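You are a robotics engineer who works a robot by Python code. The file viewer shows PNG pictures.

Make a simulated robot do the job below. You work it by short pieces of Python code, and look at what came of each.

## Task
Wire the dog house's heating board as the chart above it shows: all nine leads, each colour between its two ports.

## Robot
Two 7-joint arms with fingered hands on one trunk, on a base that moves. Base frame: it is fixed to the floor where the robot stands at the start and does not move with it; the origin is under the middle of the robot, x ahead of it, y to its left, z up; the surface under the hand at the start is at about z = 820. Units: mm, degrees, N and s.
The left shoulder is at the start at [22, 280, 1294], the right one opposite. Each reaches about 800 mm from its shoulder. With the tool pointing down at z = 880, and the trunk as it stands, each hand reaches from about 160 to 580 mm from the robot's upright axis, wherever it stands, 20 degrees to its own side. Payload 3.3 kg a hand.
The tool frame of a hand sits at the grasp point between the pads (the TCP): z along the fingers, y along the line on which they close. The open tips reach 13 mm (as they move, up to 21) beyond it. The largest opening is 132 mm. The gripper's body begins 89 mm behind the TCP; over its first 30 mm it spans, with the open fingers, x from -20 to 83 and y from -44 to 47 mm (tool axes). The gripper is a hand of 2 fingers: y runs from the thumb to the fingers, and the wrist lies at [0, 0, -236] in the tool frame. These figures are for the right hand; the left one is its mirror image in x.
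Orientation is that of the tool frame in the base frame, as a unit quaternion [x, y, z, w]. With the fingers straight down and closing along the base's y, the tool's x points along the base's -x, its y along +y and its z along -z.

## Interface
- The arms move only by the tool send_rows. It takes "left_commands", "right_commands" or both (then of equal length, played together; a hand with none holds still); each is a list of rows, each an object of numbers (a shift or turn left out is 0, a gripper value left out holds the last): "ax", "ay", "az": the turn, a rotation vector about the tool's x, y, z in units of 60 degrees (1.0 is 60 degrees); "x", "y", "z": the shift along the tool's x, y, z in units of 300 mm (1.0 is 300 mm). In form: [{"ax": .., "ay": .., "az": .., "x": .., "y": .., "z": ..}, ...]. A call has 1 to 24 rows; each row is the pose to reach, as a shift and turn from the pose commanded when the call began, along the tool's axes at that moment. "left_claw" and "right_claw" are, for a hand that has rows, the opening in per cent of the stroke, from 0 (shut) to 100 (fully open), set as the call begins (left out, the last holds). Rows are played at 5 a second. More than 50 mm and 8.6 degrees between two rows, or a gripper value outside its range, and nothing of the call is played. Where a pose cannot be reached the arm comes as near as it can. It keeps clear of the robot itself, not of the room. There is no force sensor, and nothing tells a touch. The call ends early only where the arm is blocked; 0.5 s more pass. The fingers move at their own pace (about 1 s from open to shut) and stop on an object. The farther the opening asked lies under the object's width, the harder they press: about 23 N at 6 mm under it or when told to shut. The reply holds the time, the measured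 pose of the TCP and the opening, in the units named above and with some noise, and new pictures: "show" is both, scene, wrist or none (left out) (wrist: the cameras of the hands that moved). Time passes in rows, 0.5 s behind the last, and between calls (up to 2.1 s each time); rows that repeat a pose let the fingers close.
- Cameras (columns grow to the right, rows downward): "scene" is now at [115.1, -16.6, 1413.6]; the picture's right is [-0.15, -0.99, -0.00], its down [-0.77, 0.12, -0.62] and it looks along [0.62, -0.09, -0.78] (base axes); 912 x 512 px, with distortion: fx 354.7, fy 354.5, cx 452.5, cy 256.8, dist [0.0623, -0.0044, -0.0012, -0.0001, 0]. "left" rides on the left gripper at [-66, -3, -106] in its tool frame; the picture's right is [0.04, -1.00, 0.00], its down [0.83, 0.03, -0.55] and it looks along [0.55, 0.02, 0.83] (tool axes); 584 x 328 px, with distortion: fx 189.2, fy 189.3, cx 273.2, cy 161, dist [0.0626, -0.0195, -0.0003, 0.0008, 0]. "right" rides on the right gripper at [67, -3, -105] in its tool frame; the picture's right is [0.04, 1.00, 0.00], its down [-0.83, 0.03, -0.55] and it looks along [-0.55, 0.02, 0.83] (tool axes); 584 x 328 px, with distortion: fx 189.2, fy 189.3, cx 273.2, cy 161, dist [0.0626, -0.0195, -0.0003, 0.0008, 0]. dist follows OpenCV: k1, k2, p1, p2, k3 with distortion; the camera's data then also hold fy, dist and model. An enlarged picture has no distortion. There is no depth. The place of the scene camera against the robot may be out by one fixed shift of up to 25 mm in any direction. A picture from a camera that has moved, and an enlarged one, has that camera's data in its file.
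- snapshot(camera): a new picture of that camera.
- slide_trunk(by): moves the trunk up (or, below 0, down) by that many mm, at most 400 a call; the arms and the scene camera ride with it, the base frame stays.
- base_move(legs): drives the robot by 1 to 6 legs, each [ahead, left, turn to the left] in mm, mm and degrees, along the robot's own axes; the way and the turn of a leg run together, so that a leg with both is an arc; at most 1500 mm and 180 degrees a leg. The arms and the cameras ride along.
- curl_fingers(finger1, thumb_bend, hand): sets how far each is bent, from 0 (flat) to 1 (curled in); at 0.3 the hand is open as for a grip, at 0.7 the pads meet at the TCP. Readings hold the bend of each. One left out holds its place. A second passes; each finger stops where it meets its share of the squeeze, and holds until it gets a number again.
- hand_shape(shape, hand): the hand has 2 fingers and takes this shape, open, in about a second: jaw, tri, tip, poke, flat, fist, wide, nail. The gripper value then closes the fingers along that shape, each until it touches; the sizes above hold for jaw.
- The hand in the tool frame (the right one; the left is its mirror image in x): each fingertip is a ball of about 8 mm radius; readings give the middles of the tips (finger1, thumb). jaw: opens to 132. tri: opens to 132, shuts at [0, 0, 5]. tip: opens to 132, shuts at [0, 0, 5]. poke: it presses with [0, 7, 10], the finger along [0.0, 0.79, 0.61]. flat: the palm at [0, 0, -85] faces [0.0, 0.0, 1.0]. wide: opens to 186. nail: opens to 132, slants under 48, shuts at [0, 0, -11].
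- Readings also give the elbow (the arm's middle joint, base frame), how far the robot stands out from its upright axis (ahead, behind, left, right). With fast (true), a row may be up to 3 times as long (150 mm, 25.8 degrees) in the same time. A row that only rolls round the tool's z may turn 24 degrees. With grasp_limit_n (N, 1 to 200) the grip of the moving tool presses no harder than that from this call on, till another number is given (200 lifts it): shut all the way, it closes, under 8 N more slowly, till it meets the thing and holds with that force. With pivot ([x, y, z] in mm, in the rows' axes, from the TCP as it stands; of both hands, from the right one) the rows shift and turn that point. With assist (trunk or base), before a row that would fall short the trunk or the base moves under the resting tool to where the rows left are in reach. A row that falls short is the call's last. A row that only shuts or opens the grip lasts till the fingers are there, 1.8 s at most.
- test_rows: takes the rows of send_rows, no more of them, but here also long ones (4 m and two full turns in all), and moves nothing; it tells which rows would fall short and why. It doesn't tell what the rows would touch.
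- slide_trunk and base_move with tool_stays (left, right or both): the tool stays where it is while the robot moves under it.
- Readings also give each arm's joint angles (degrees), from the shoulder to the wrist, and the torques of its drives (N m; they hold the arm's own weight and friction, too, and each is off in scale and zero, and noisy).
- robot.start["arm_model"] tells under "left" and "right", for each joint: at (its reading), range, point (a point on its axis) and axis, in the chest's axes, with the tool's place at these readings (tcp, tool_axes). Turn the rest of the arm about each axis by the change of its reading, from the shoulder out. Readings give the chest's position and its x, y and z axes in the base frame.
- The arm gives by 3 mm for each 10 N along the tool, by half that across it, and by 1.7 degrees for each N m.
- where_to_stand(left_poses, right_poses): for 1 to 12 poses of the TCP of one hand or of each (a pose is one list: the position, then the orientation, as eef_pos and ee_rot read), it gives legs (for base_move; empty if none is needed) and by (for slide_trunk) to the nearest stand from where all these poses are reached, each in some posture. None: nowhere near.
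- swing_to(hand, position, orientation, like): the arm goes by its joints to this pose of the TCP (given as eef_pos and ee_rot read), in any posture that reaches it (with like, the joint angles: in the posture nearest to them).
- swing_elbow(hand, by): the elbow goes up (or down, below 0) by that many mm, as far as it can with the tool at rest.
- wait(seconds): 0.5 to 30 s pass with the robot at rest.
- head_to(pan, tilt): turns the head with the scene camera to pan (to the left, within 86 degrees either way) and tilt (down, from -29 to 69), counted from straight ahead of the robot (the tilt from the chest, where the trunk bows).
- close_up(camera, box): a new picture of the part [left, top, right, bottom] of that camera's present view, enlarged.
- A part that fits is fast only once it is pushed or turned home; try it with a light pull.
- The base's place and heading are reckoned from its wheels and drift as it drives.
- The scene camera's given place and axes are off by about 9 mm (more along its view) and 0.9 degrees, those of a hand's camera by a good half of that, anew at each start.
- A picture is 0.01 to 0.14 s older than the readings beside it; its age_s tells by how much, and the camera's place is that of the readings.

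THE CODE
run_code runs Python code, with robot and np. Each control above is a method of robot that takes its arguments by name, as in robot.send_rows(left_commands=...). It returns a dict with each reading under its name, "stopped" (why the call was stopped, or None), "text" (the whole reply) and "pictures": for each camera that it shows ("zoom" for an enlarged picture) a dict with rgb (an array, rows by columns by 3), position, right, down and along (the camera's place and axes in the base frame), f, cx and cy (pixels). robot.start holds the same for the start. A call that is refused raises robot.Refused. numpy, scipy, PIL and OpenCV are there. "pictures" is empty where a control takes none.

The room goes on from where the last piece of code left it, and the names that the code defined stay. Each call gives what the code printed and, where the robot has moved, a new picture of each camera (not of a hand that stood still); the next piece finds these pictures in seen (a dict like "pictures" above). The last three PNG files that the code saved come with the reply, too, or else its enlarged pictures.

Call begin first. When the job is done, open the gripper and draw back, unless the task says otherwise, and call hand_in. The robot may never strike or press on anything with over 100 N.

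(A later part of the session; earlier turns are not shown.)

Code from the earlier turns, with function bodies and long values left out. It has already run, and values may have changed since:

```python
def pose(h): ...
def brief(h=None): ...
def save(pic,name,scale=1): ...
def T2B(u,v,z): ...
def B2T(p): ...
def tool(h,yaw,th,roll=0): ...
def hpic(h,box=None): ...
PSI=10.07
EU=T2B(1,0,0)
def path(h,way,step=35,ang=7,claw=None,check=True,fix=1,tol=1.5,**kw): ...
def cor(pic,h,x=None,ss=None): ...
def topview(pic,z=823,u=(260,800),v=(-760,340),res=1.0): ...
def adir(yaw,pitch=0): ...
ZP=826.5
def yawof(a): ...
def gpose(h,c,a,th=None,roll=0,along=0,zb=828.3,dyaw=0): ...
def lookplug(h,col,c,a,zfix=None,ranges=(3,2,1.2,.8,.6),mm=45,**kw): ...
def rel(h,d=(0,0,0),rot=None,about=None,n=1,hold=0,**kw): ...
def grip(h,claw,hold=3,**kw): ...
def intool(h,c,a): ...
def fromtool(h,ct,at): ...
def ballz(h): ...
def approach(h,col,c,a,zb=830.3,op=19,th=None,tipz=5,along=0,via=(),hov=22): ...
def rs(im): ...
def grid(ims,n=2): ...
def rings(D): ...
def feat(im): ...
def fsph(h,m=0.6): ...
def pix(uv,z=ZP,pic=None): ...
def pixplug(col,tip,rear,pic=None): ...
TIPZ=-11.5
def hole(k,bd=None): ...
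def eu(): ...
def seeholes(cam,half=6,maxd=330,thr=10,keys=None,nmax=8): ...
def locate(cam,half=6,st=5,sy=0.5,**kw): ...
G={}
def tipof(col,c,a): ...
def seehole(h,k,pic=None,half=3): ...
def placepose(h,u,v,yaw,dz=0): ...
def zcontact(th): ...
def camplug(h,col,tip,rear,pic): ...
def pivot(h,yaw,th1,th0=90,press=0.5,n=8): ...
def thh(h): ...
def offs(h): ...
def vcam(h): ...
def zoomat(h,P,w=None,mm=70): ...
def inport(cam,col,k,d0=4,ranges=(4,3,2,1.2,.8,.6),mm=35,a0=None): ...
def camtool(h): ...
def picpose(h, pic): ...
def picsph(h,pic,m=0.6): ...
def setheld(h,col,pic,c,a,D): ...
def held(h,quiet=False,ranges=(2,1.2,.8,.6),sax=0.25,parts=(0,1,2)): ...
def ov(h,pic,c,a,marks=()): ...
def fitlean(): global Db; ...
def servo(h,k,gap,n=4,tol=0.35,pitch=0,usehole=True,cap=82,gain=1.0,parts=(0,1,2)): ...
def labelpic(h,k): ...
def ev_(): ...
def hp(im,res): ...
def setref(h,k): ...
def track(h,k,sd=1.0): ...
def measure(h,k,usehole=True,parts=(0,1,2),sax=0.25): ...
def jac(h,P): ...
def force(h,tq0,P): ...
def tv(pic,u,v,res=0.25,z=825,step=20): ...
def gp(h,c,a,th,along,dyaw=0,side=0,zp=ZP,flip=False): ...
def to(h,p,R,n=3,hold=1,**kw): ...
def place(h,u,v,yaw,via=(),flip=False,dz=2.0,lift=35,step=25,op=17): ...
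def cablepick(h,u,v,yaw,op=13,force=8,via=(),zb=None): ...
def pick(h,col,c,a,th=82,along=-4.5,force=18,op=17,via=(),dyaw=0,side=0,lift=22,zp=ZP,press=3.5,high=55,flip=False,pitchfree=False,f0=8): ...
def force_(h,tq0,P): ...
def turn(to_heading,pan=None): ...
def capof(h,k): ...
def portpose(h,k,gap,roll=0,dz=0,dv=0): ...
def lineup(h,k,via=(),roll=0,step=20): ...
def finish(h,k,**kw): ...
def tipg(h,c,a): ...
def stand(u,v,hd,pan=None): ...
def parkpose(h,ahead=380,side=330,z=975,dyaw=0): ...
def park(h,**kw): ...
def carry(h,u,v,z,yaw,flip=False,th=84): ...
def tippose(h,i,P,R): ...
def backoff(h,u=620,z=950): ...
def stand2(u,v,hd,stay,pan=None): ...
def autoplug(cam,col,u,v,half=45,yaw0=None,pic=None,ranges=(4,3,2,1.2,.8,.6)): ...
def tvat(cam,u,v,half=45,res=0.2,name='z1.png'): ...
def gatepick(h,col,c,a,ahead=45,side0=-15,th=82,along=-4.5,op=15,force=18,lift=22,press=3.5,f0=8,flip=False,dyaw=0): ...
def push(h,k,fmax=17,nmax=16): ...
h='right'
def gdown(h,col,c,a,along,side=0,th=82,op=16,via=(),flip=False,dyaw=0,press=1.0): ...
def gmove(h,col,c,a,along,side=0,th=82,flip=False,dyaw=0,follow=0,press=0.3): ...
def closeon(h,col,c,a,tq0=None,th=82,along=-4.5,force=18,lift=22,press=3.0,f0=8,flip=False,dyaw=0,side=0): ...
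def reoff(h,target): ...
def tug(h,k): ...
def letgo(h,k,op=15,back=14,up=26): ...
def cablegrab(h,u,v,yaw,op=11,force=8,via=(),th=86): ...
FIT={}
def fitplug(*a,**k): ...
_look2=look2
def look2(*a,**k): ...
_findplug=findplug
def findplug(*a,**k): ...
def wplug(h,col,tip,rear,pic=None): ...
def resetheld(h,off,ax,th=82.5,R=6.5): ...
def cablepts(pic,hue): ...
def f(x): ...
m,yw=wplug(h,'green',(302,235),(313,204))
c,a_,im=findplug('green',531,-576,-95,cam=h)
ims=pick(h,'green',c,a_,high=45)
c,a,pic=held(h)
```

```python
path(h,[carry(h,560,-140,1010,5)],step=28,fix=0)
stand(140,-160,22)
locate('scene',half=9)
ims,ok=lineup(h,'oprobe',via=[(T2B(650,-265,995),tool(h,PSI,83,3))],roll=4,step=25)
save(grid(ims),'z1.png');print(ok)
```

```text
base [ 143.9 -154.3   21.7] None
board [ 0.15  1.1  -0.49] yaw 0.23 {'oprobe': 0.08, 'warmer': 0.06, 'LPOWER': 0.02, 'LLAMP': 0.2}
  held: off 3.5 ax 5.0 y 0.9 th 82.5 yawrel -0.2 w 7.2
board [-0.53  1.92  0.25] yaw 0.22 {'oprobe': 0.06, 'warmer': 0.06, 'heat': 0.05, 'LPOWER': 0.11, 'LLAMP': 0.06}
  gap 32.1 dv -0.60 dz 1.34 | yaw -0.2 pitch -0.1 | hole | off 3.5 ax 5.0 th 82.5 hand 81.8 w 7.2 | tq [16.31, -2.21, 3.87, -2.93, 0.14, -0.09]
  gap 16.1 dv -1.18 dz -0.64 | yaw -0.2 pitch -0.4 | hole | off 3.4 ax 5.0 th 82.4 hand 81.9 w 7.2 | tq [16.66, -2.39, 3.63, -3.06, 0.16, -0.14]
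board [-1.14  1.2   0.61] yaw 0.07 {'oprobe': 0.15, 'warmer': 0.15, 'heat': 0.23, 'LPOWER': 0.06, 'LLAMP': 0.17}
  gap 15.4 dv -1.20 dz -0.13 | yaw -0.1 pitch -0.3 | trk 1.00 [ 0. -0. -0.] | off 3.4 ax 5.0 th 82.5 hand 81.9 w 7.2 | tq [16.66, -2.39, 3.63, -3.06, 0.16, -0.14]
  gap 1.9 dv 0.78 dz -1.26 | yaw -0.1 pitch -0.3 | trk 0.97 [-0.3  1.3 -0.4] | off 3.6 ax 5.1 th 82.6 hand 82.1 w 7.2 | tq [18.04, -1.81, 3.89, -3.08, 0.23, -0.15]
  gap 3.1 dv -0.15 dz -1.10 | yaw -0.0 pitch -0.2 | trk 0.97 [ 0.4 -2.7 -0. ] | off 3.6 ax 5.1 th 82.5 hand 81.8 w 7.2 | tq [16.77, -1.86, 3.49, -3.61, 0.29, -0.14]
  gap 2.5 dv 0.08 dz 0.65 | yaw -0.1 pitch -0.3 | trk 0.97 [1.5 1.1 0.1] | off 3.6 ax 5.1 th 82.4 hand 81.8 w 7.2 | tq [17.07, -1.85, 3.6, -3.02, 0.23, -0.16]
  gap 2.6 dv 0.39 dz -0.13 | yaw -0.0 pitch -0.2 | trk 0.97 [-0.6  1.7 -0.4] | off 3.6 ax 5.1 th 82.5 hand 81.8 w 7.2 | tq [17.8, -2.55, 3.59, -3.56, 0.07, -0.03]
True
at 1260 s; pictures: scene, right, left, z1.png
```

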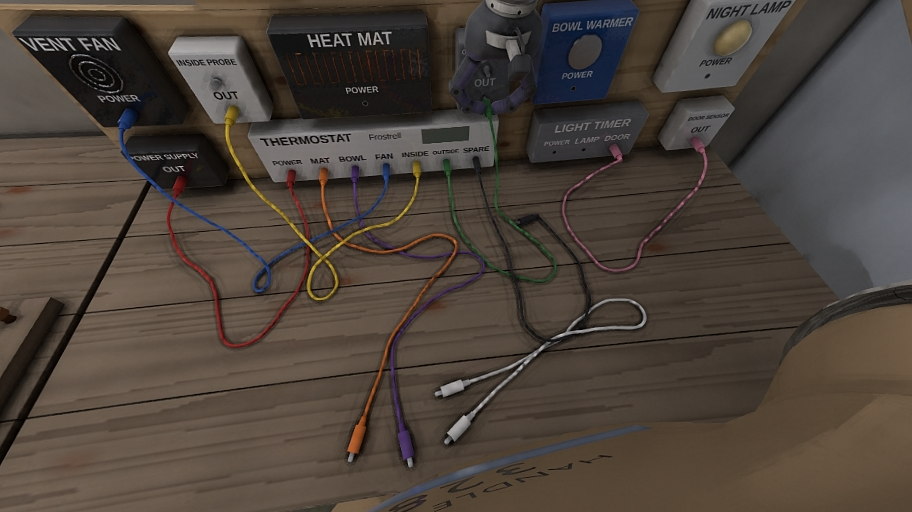

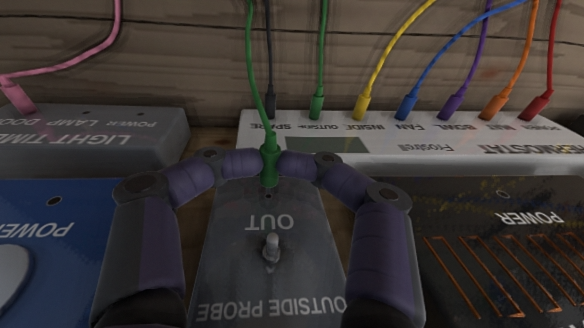

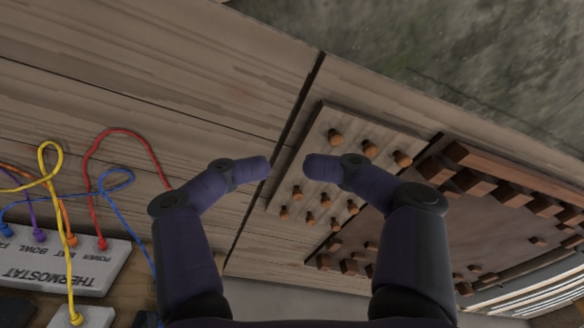

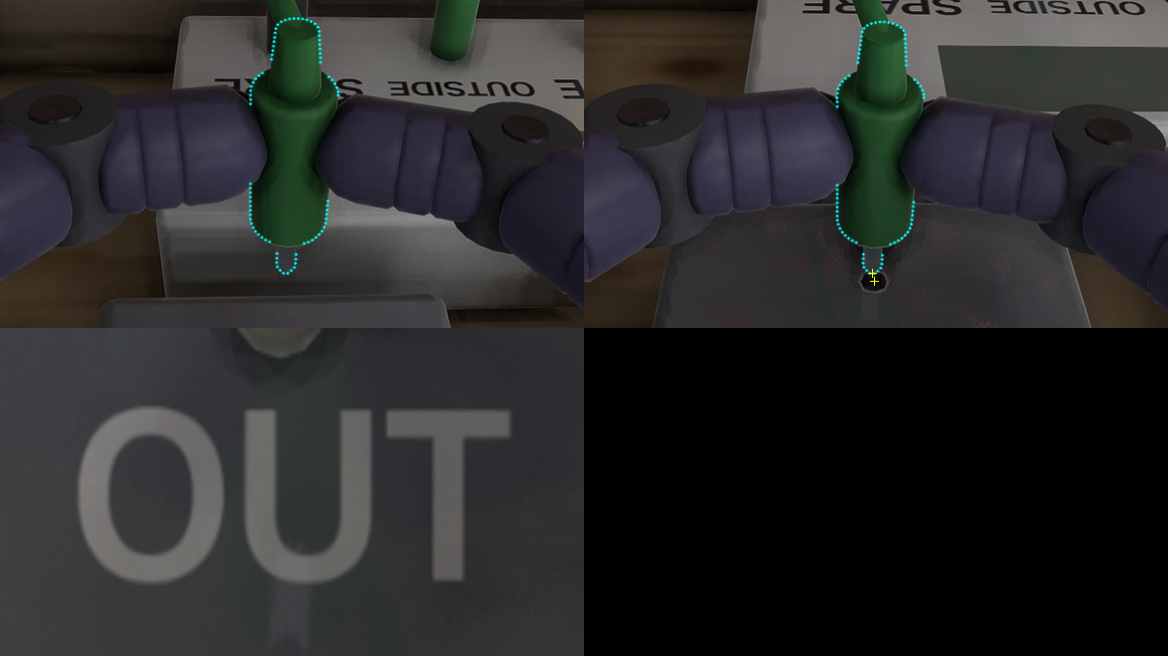

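```python
finish(h,'oprobe',back=28,up=24)
```

```text
gap 2.6 dv 0.38 dz -0.14 | yaw -0.0 pitch -0.2 | trk 0.98 [-0.  0.  0.] | off 3.6 ax 5.1 th 82.5 hand 81.8 w 7.2 | tq [17.8, -2.55, 3.59, -3.56, 0.07, -0.03]
  gap 1.2 dv 0.60 dz 0.17 | yaw -0.0 pitch 0.1 | trk 0.97 [ 0.2 -0.1  0. ] | off 3.8 ax 5.2 th 82.8 hand 81.8 w 7.2 | tq [17.49, -1.98, 3.68, -3.07, 0.17, -0.11]
      F [ 0.42  0.19 -0.62]
  gap -1.8 dv -0.23 dz -0.74 | yaw 0.2 pitch 2.3 | trk 0.97 [ 0.6 -2.4  0.8] | off 3.8 ax 5.3 th 85.0 hand 81.8 w 7.2 | tq [16.98, -2.53, 3.4, -3.54, 0.27, -0.11]
      F [ 1.15  0.52 -1.98]
  gap -3.0 dv -0.25 dz -1.24 | yaw 0.5 pitch -0.4 | trk 0.95 [-0.7  2.   0.4] | off 3.8 ax 5.1 th 82.3 hand 81.9 w 7.3 | tq [18.73, -2.3, 3.27, -4.44, 0.28, -0.54]
      F [ 2.42 -0.33  0.25]
  gap -5.1 dv -0.24 dz -0.97 | yaw -0.3 pitch 1.4 | trk 0.95 [ 0.5 -0.3 -1.3] | off 4.0 ax 5.1 th 84.1 hand 81.9 w 7.5 | tq [18.5, -1.99, 3.35, -5.24, 0.77, -1.31]
      F [ 6.43  0.14 -0.89]
  gap -8.0 dv -0.28 dz -0.96 | yaw -0.9 pitch 0.8 | trk 0.95 [-0.7 -1.6 -0.5] | off 3.9 ax 5.1 th 83.6 hand 81.8 w 7.5 | tq [18.89, -2.17, 3.54, -5.71, 1.11, -1.32]
      F [ 7.04  0.82 -0.66]
  gap -10.0 dv -0.27 dz -0.79 | yaw -1.0 pitch 2.1 | trk 0.95 [-0.   0.9  0.5] | off 4.5 ax 5.0 th 85.2 hand 81.9 w 7.5 | tq [20.19, -1.95, 3.39, -7.37, 1.83, -2.46]
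      F [12.72  1.03 -0.54]
  gap -10.7 dv -0.25 dz -0.83 | yaw -0.5 pitch 1.7 | trk 0.95 [-0.  -1.   1.9] | off 4.5 ax 4.9 th 84.6 hand 82.0 w 7.5 | tq [20.65, -1.77, 3.17, -8.34, 1.91, -3.0]
      F [15.05  0.38 -0.05]
  gap -14.8 dv -0.12 dz -0.22 | yaw -0.4 pitch 1.5 | trk 0.95 [-0.3  1.3 -1.3] | off 4.7 ax 4.8 th 84.4 hand 81.9 w 7.5 | tq [19.77, -1.85, 2.99, -7.26, 1.56, -2.41]
      F [12.29  0.29 -1.01]
  gap -15.3 dv -0.16 dz -0.01 | yaw -0.2 pitch 1.9 | trk 0.95 [ 0.8 -0.1 -0.2] | off 5.2 ax 4.6 th 84.8 hand 82.0 w 7.5 | tq [22.13, -1.39, 3.06, -9.81, 2.44, -3.89]
      F [18.91  0.01  1.28]
  gap -14.8 dv -0.15 dz -0.18 | yaw 0.1 pitch 1.2 | trk 0.95 [ 0.6  1.1 -0.6] | off 5.0 ax 5.6 th 84.0 hand 81.6 w 7.6 | tq [17.14, -1.73, 3.31, -2.47, -0.39, 0.49]
tug F -2.7 moved 0.5
SEATED oprobe
at 1272 s; pictures: scene, right, z1.png
```

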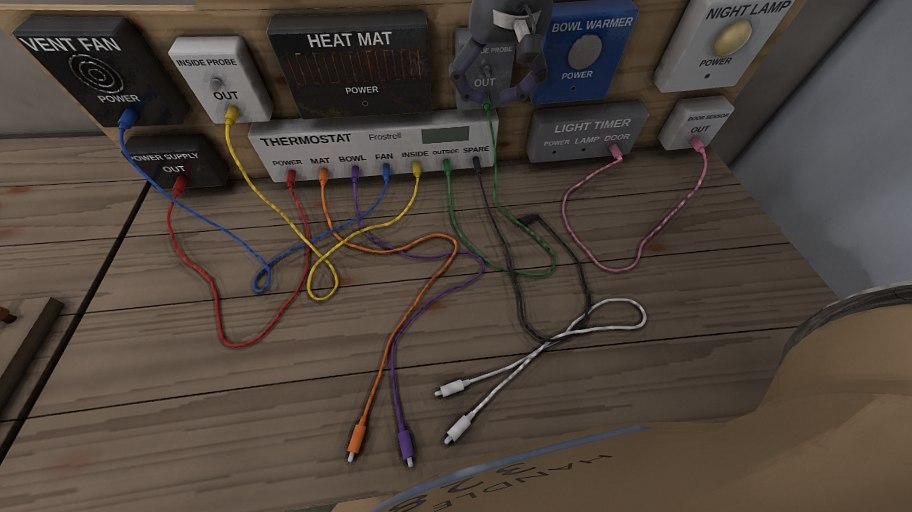

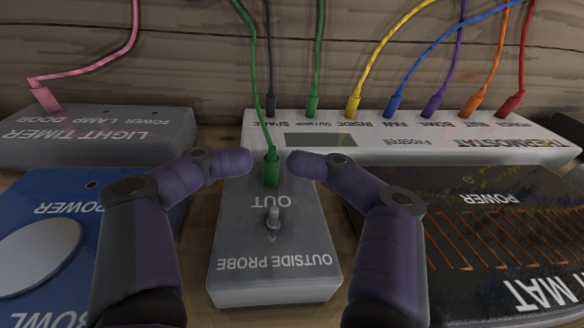

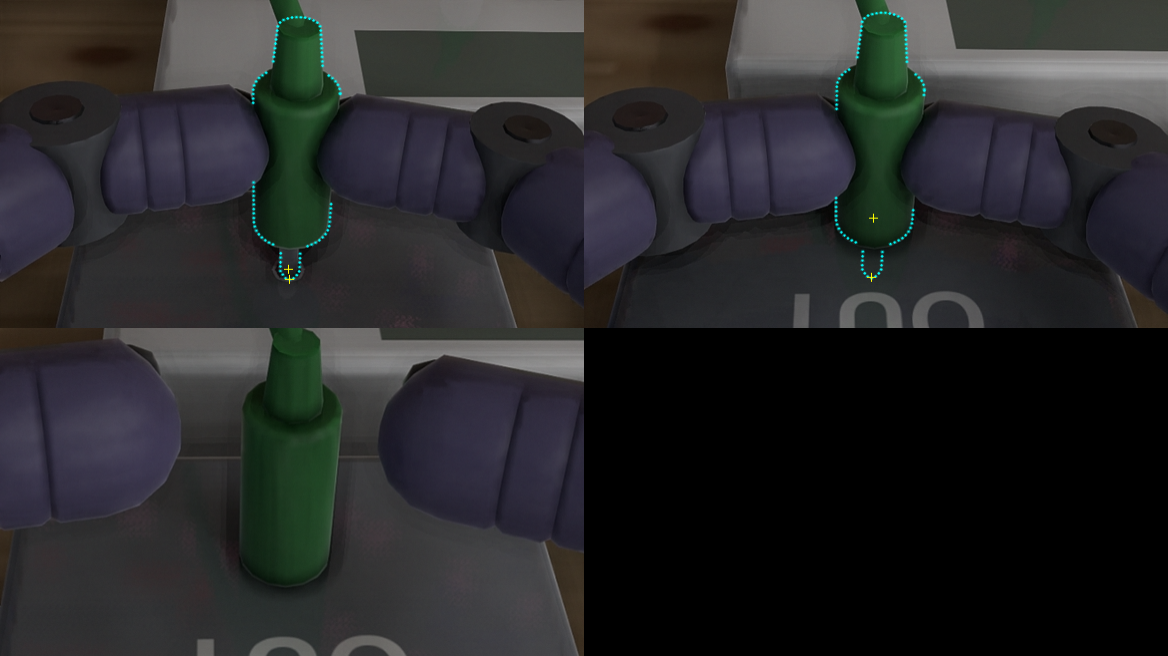

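```python
p0,R0=pose(h);path(h,[(p0-45*EU+[0,0,15],R0),(T2B(620,-400,1010),tool(h,PSI+10,82))],fix=0)
stand(135,-185,8,pan=-22)
path(h,[(T2B(620,-520,960),tool(h,PSI+40,84))],fix=0)
locate('scene',half=9)
a1=tvat('scene',610,-360,half=75,res=0.22)
path(h,[(T2B(615,-420,915),tool(h,PSI+95,84))],fix=0);rel(h,hold=1)
```

```text
base [ 134.1 -193.9    7.8] None
board [ 1.17  2.92 -0.71] yaw 0.25 {'heat': 0.15, 'warmer': 0.04, 'LPOWER': 0.06, 'LLAMP': 0.11}
at 1281 s; pictures: scene, right, left, z1.png
```

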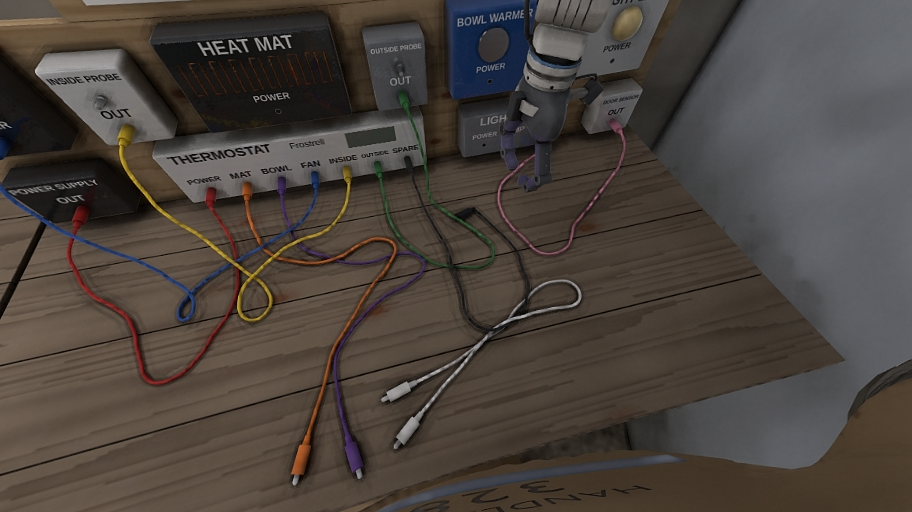

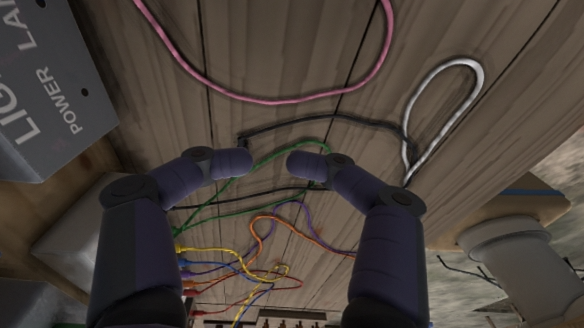

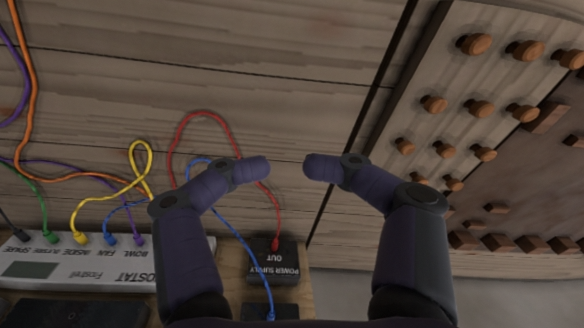

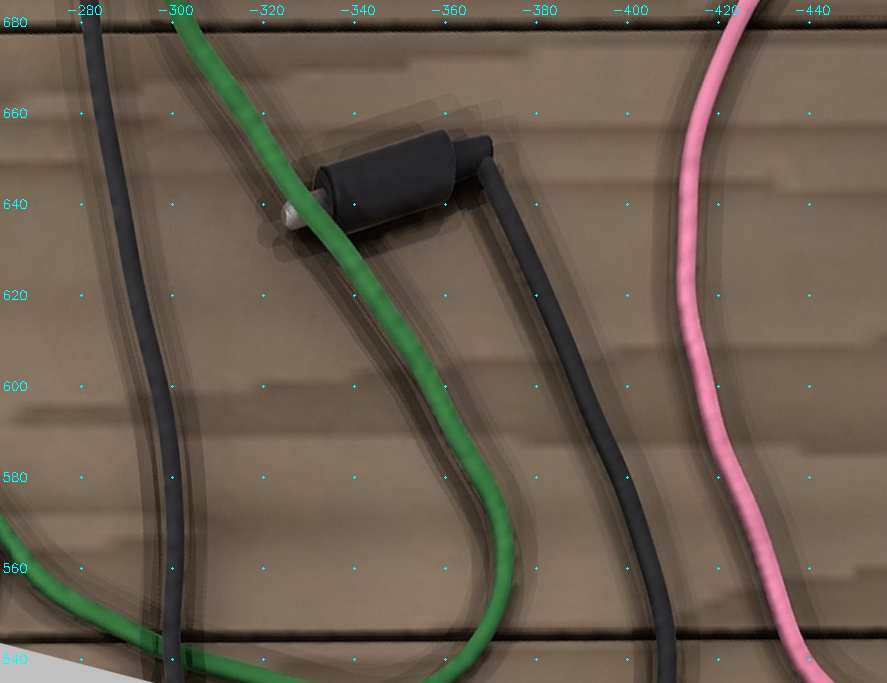

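```python
c,a_,im=findplug('black',645,-347,106,cam=h) if False else (T2B(644.5,-346.5,ZP),adir(106),None)
ims=pick(h,'black',c,a_,op=15,along=-5.5,high=45,lift=3)
rel(h,-22*adir(yawof(fromtool(h,G[h]['ct'],G[h]['at'])[1]))+[0,0,6],n=3);rel(h,[0,0,25],n=3,hold=1)
c,a,pic=held(h)
save(grid(ims[1:]+[ov(h,pic,c,a)]),'z1.png');brief(h)
```

```text
fit c [ 641.91 -345.71  826.49] yaw 108.0 pitch 0.1 {} n 173 inl 0.72
Traceback (most recent call last):
  File "code199", line 3, in <module>
    ims=pick(h,'black',c,a_,op=15,along=-5.5,high=45,lift=3)
  File "code84", line 12, in pick
    c,a,D,pic,im0=look2(h,col,c,a,zp,ranges=(5,4,3,2,1.2,.8,.6),pitchfree=pitchfree)
                  ~~~~~^^^^^^^^^^^^^^^^^^^^^^^^^^^^^^^^^^^^^^^^^^^^^^^^^^^^^^^^^^^^^
  File "code167", line 14, in look2
    if not k.get('free') and (FIT['n']<110 or FIT['inl']<0.75):save(r[4],'z1.png');raise RuntimeError('poor fit %s'%FIT)
                                                                                   ^^^^^^^^^^^^^^^^^^^^^^^^^^^^^^^^^^^^^
RuntimeError: poor fit {'n': 173, 'inl': 0.72}
at 1284 s; pictures: scene, right, z1.png
```

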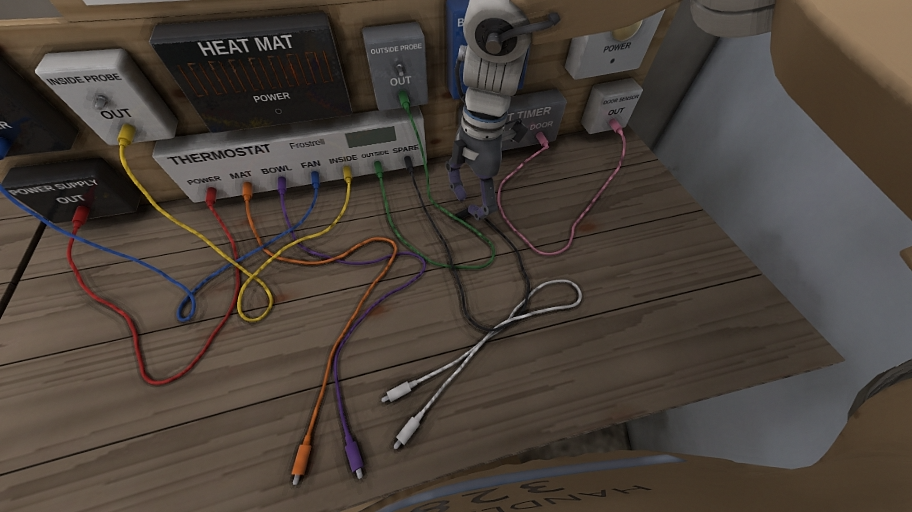

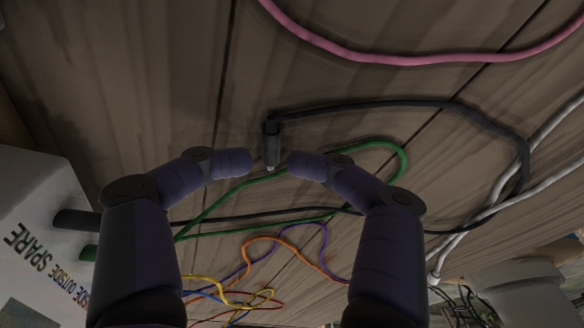

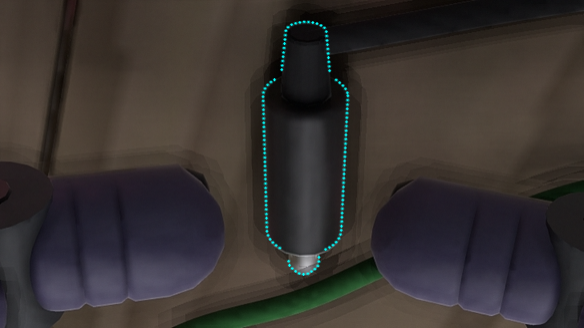

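```python
def look2(*a,**k):
    r=_look2(*a,**k);lim=0.58 if a[1] in('black','white') else 0.75
    if not k.get('free') and (FIT['n']<100 or FIT['inl']<lim):save(r[4],'z1.png');raise RuntimeError('poor fit %s'%FIT)
    return r
c,a_=T2B(641.9,-345.7,ZP),adir(108)
ims=pick(h,'black',c,a_,op=15,along=-5.5,high=24,lift=3)
rel(h,-22*adir(108)+[0,0,6],n=3);rel(h,[0,0,25],n=3,hold=1)
c,a,pic=held(h)
save(grid(ims[1:]+[ov(h,pic,c,a)]),'z1.png');brief(h);print(G[h]['D'])
```

```text
fit c [ 642.77 -345.28  826.5 ] yaw 108.0 pitch 0.2 {} n 173 inl 0.84
down: err [-0.37  1.44  0.61] F [-0.73 -0.15 -6.79]
fit c [ 642.42 -344.88  826.51] yaw 108.1 pitch 0.2 {'R': 6.38, 'r1': 3.81, 'r2': 3.17} n 117 inl 0.95
closed: off 1.3 ax 4.5 w 12.3
  held: off 2.6 ax 4.5 y 0.1 th 82.9 yawrel -0.3 w 8.4
  held: off 2.4 ax 4.5 y 0.1 th 82.4 yawrel -0.3 w 8.4
right pos [705.8, -251.8, 850.0] rot [0.856, -0.512, -0.059, -0.032] w 8.4 J [103.0, 20.8, -126.5, 67.2, -58.2, 28.1, -50.0] elb [563.5, -412.0, 1222.6]
t 1292.1 stopped None chest [175.1, -160.5, 1184.3] xyh [165.9, -167.5, 17.9]
{'R': np.float64(6.3797383431962436), 'L': 28.0, 'rp': 2.7, 'Lp': 8.9, 'Lr': 10.0, 'r1': np.float64(3.812767265932609), 'r2': np.float64(3.1714842297397934), 'ch': 0.6, 'tp': 1.6, 'tr': 1.1, 'mode': 1}
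at 1292 s; pictures: scene, right, z1.png
```

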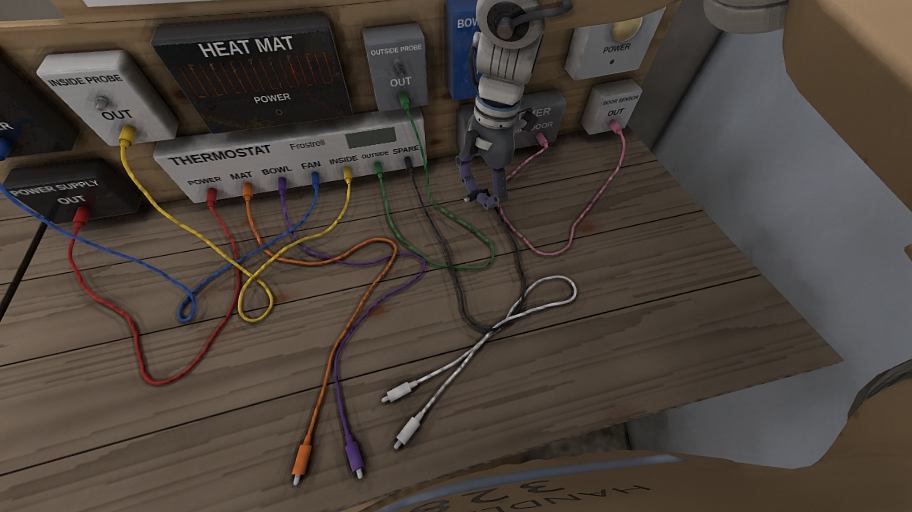

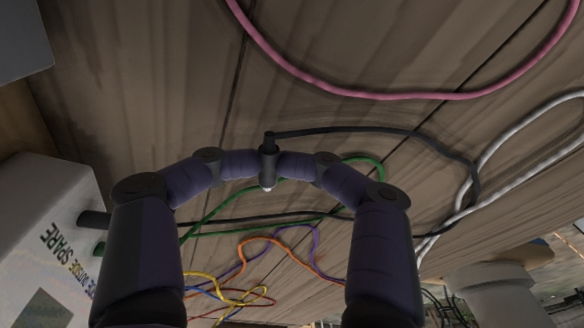

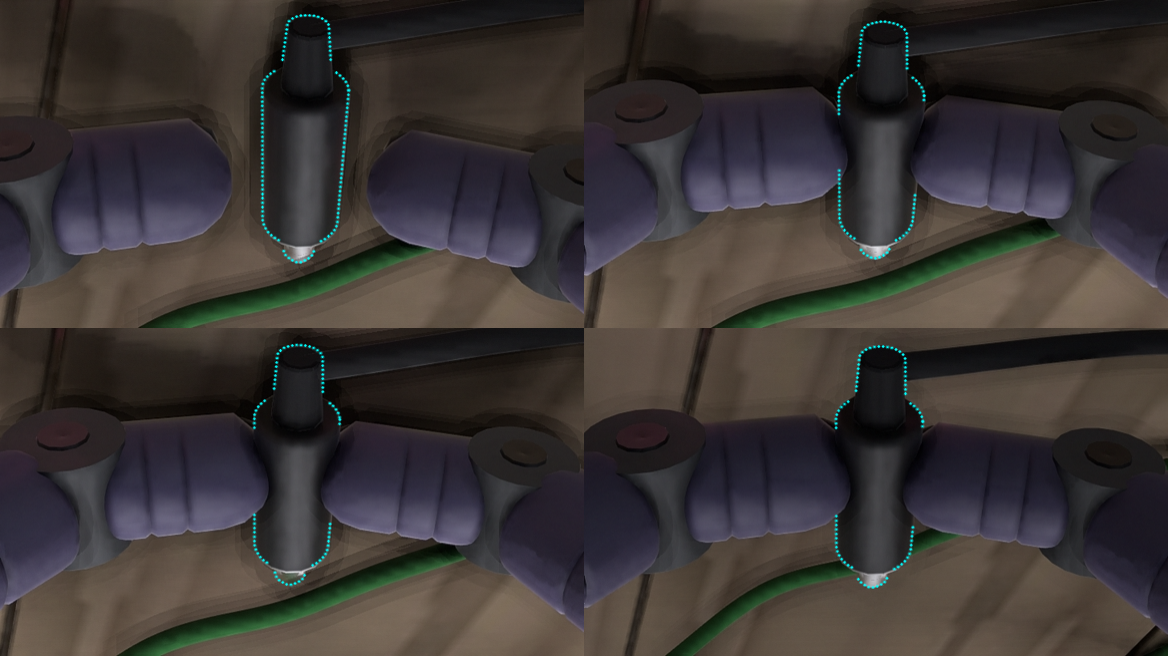

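```python
_capof=capof
def capof(h,k):return _capof(h,k)-(1.0 if k in('LPOWER','lamp','warmer') else 0)
path(h,[carry(h,650,-400,875,60),carry(h,660,-420,875,5)],step=25,ang=8,fix=0)
stand2(140,-190,14,'right')
ims,ok=lineup(h,'LPOWER',roll=0,step=22)
save(grid(ims),'z1.png');print(ok)
```

```text
base [ 141.7 -185.7   14.1] None
  held: off 2.7 ax 4.7 y 0.3 th 82.8 yawrel 0.2 w 7.9
board [ 0.52  1.87 -0.15] yaw 0.20 {'LPOWER': 0.01, 'LLAMP': 0.01}
  gap 30.6 dv -2.93 dz 1.64 | yaw 0.2 pitch 1.8 | hole | off 2.9 ax 4.7 th 82.8 hand 80.9 w 7.9 | tq [17.75, -1.09, 4.04, -1.21, 0.13, -0.12]
  gap 14.6 dv 0.63 dz -2.16 | yaw -0.0 pitch 1.5 | hole | off 2.7 ax 4.6 th 82.5 hand 81.0 w 7.9 | tq [18.62, -0.72, 3.91, -1.06, 0.26, -0.22]
board [0.52 1.6  0.05] yaw 0.20 {'LPOWER': 0.0}
  gap 14.6 dv 0.69 dz -2.14 | yaw -0.1 pitch 1.5 | trk 1.00 [-0. -0. -0.] | off 2.7 ax 4.6 th 82.4 hand 81.0 w 7.9 | tq [18.62, -0.72, 3.91, -1.06, 0.26, -0.22]
  gap 2.7 dv 0.80 dz -0.03 | yaw -0.7 pitch 1.8 | trk 0.98 [-0.1 -0.3  0.6] | off 2.6 ax 4.6 th 82.7 hand 80.9 w 7.9 | tq [18.15, -1.58, 3.57, -1.69, 0.3, -0.01]
  gap 2.4 dv -0.21 dz 1.52 | yaw -0.6 pitch 1.8 | trk 0.97 [ 0.7  1.2 -1.1] | off 2.7 ax 4.6 th 82.7 hand 80.9 w 7.9 | tq [18.34, -1.25, 3.59, -1.86, 0.24, -0.1]
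  gap 2.6 dv -0.60 dz -0.72 | yaw -0.6 pitch 1.7 | trk 0.97 [-0.6 -0.   0.4] | off 2.7 ax 4.6 th 82.6 hand 80.9 w 7.9 | tq [19.04, -0.83, 3.75, -1.4, 0.08, -0.18]
  gap 2.0 dv 0.75 dz 0.06 | yaw -0.7 pitch 1.8 | trk 0.97 [-0.2 -0.5  0.1] | off 2.6 ax 4.6 th 82.7 hand 80.9 w 7.9 | tq [18.44, -1.42, 3.6, -1.96, 0.23, -0.08]
True
at 1303 s; pictures: scene, right, left, z1.png
```

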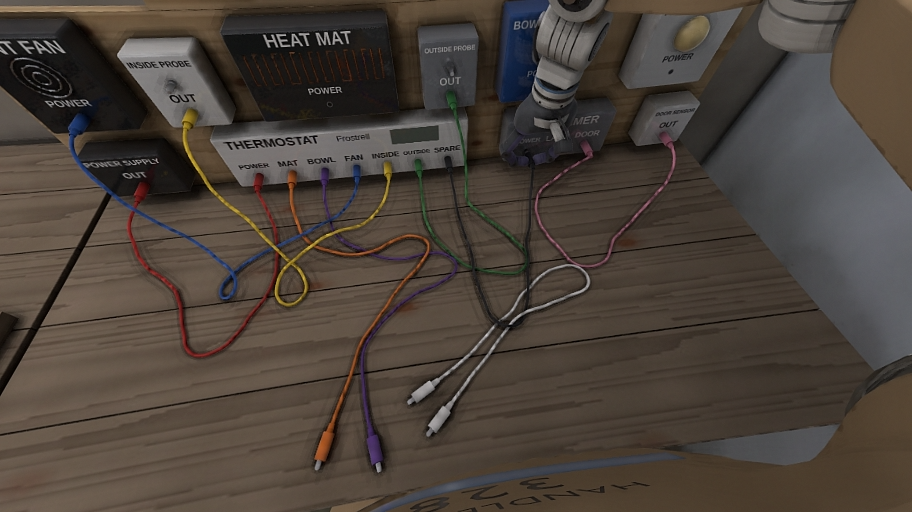

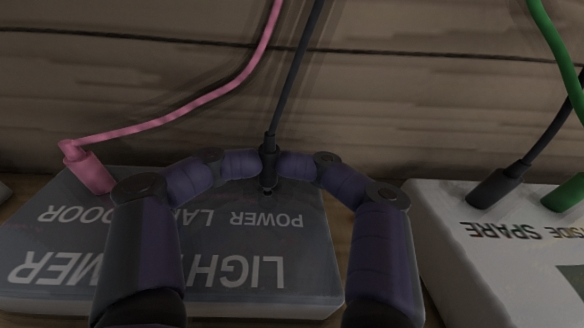

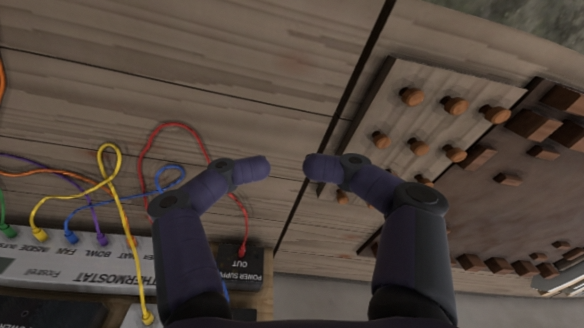

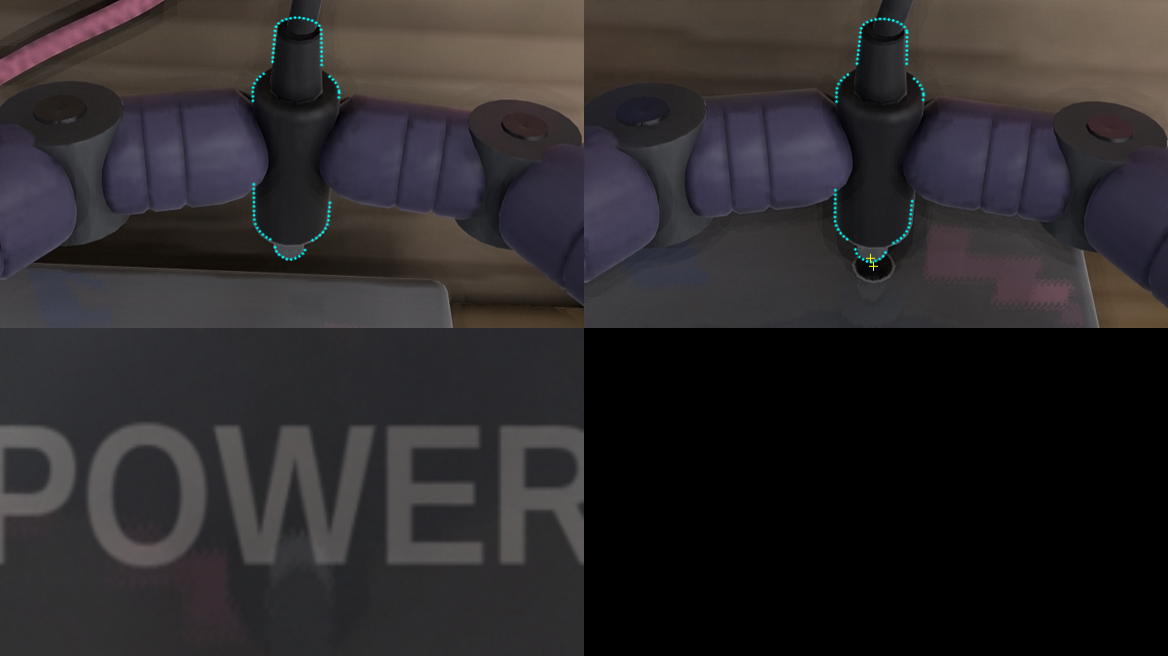

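```python
finish(h,'LPOWER')
```

```text
gap 2.0 dv 0.74 dz 0.12 | yaw -0.6 pitch 1.7 | trk 0.98 [-0.  0.  0.] | off 2.7 ax 4.6 th 82.6 hand 80.9 w 7.9 | tq [18.44, -1.42, 3.6, -1.96, 0.23, -0.08]
  gap -0.7 dv 0.33 dz -0.25 | yaw -0.3 pitch 1.8 | trk 0.97 [0.5 0.7 0.3] | off 2.8 ax 4.7 th 82.7 hand 81.0 w 7.9 | tq [18.56, -1.07, 3.49, -1.42, 0.29, -0.31]
      F [ 0.71 -0.37 -0.29]
  gap -1.7 dv 0.44 dz -0.48 | yaw -1.5 pitch 2.6 | trk 0.97 [-0.8 -1.2 -0.9] | off 3.0 ax 4.7 th 83.6 hand 81.0 w 7.8 | tq [19.76, -1.48, 3.74, -2.26, 0.81, -0.37]
      F [2.22 0.26 0.2 ]
  gap -3.4 dv 0.45 dz -0.35 | yaw -0.8 pitch 0.9 | trk 0.97 [0.8 0.9 1.1] | off 3.1 ax 4.7 th 81.9 hand 80.9 w 7.8 | tq [19.95, -1.32, 3.73, -3.2, 1.24, -0.95]
      F [ 5.41 -0.3  -0.77]
  gap -5.8 dv 0.41 dz 0.07 | yaw -2.0 pitch 2.3 | trk 0.97 [-0.1 -1.1 -0.5] | off 3.7 ax 4.6 th 83.4 hand 81.0 w 7.8 | tq [22.68, -1.52, 4.23, -4.37, 2.69, -1.59]
      F [10.89  0.45 -0.26]
  gap -7.0 dv 0.46 dz 0.01 | yaw -3.2 pitch 2.9 | trk 0.97 [-1.   1.2  0.1] | off 3.9 ax 4.5 th 83.9 hand 81.2 w 7.9 | tq [23.6, -1.6, 4.54, -5.11, 3.82, -2.08]
      F [15.58  1.16 -1.61]
  gap -10.3 dv 0.33 dz -0.98 | yaw -2.4 pitch 3.5 | trk 0.97 [ 0.7  0.4 -0.1] | off 3.3 ax 4.4 th 84.5 hand 81.0 w 7.9 | tq [22.84, -1.55, 4.27, -4.17, 3.05, -1.53]
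      F [11.79  1.05 -0.85]
  gap -11.0 dv 0.27 dz 0.04 | yaw -1.8 pitch 2.7 | trk 0.97 [ 0.8 -0.3 -0.7] | off 3.9 ax 4.5 th 83.6 hand 81.0 w 7.9 | tq [23.13, -2.08, 4.64, -4.96, 4.2, -1.8]
      F [16.16  2.35 -3.08]
  gap -10.2 dv 0.49 dz -0.26 | yaw -2.6 pitch 1.8 | trk 0.97 [-0.6  0.8 -0.3] | off 3.3 ax 5.1 th 82.6 hand 80.8 w 7.8 | tq [17.84, -2.41, 4.07, -0.36, 0.39, 0.98]
tug F -2.7 moved 0.8
SEATED LPOWER
at 1313 s; pictures: scene, right, z1.png
```

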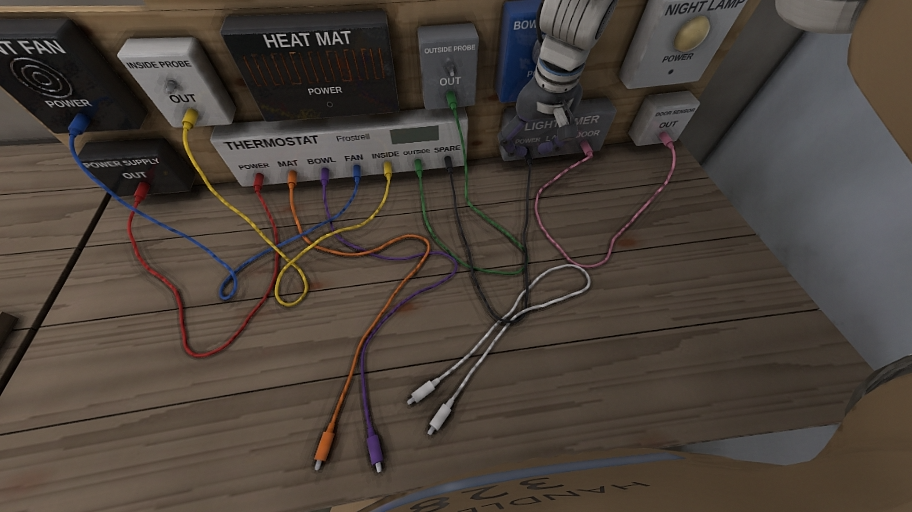

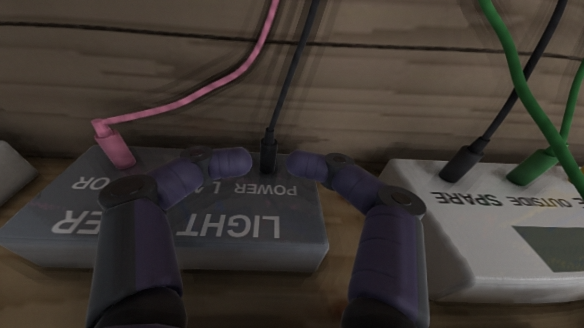

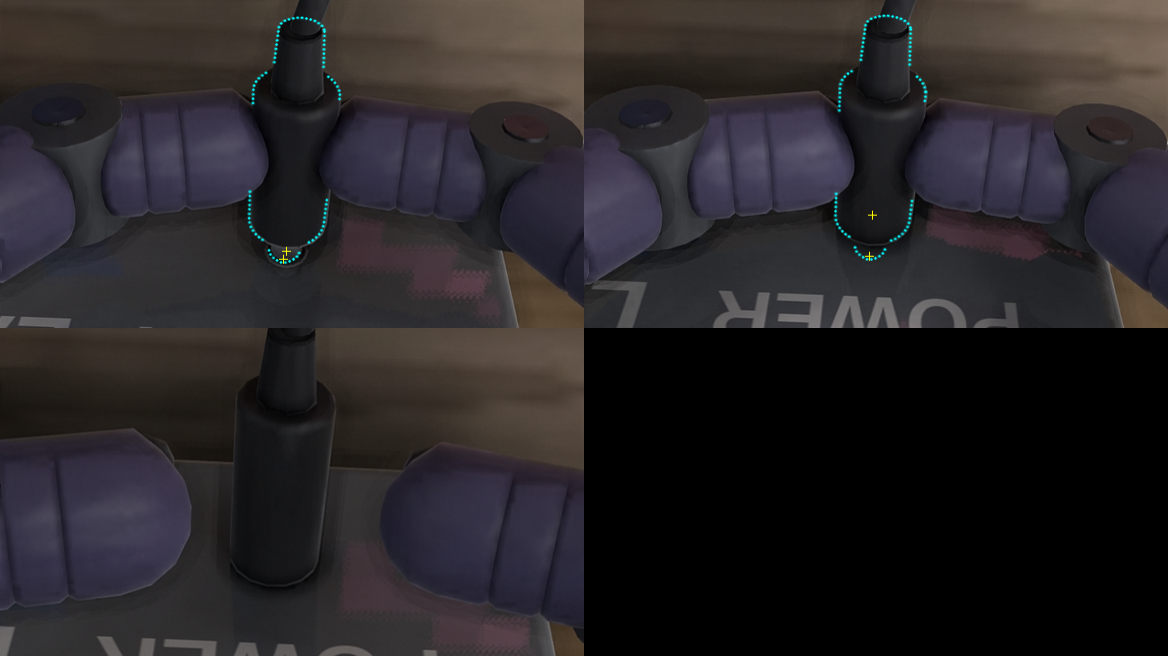

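```python
p0,R0=pose(h);path(h,[(p0-45*EU+[0,0,20],R0),(T2B(600,-520,950),tool(h,PSI+10,82))],fix=0)
stand(95,-175,10,pan=-15)
locate('scene',half=9)
p=cor(hpic('scene'),'scene');save(topview(p),'z0.png')
z=zoomat('scene',T2B(430,-315,826),mm=60);save(z,'z1.png')
```

```text
base [  90.3 -176.2    9.7] None
board [ 1.13  1.33 -0.66] yaw 0.18 {'heat': 0.07, 'warmer': 0.06, 'LLAMP': 0.22, 'lamp': 0.19}
at 1317 s; pictures: scene, right, left, z0.png, z1.png
```

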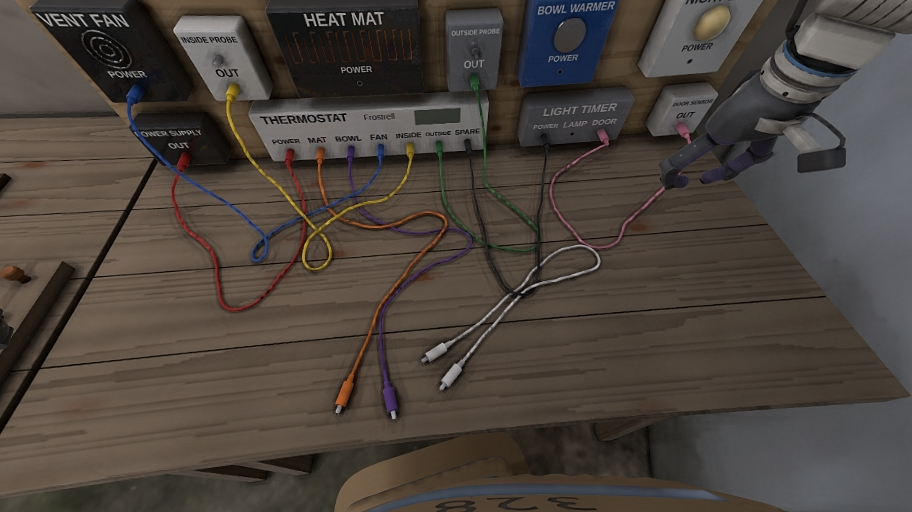

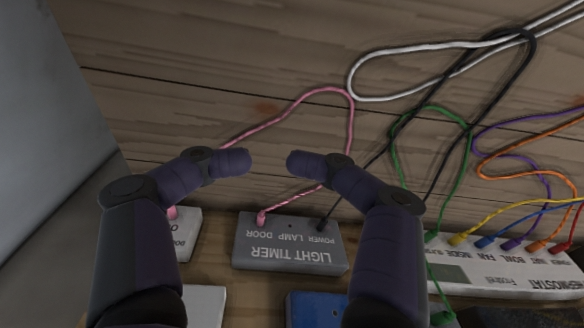

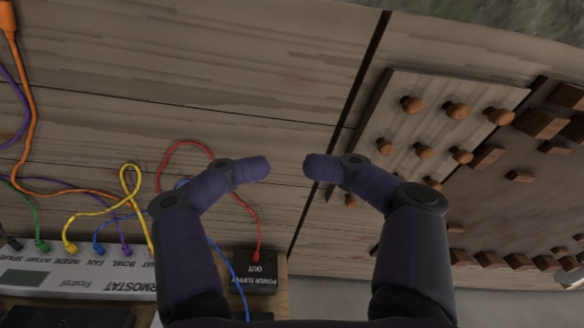

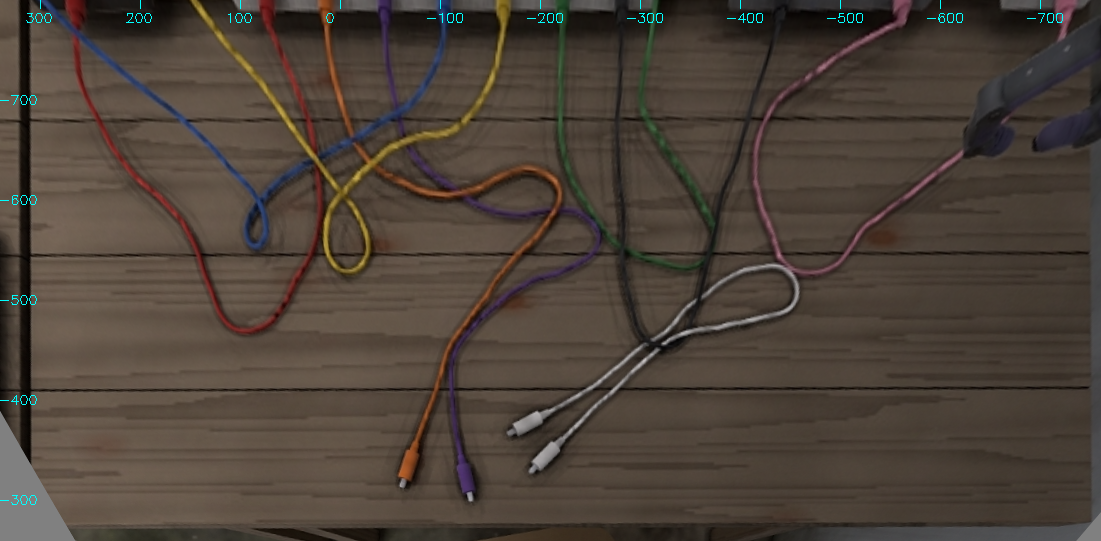

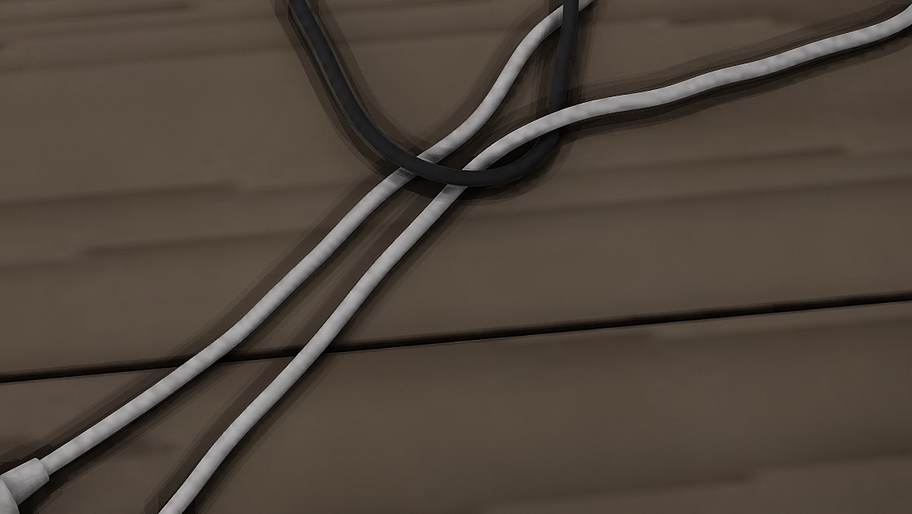

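```python
cF,aF,i1=_findplug('white',378,-185,117);cN,aN,i2=_findplug('white',343,-205,135)
mid=(cF+cN)/2;ywm=(yawof(aF)+yawof(aN))/2;print(B2T(mid),ywm)
R=tool(h,PSI+ywm-90,90);b=mid.copy();b[2]=zcontact(90)+1.0;p=b-TIPZ*R.apply([0,0,1])
path(h,[(T2B(450,-300,930),tool(h,PSI+25,88)),(p+[0,0,50],R),(p+[0,0,22],R)],claw=0,fix=1,tol=1.0,grasp_limit_n=5);rel(h,hold=2)
i3=zoomat(h,mid,mm=70)['rgb']
save(grid([i1,i2,i3]),'z1.png')
```

```text
fit c [ 375.12 -187.72  826.51] yaw 118.4 pitch -0.0 {} n 216 inl 0.99
fit c [ 342.76 -205.85  826.51] yaw 135.4 pitch -0.0 {} n 216 inl 0.98
[ 358.94 -196.78  826.51] 126.9344594170323
at 1322 s; pictures: scene, right, z1.png
```

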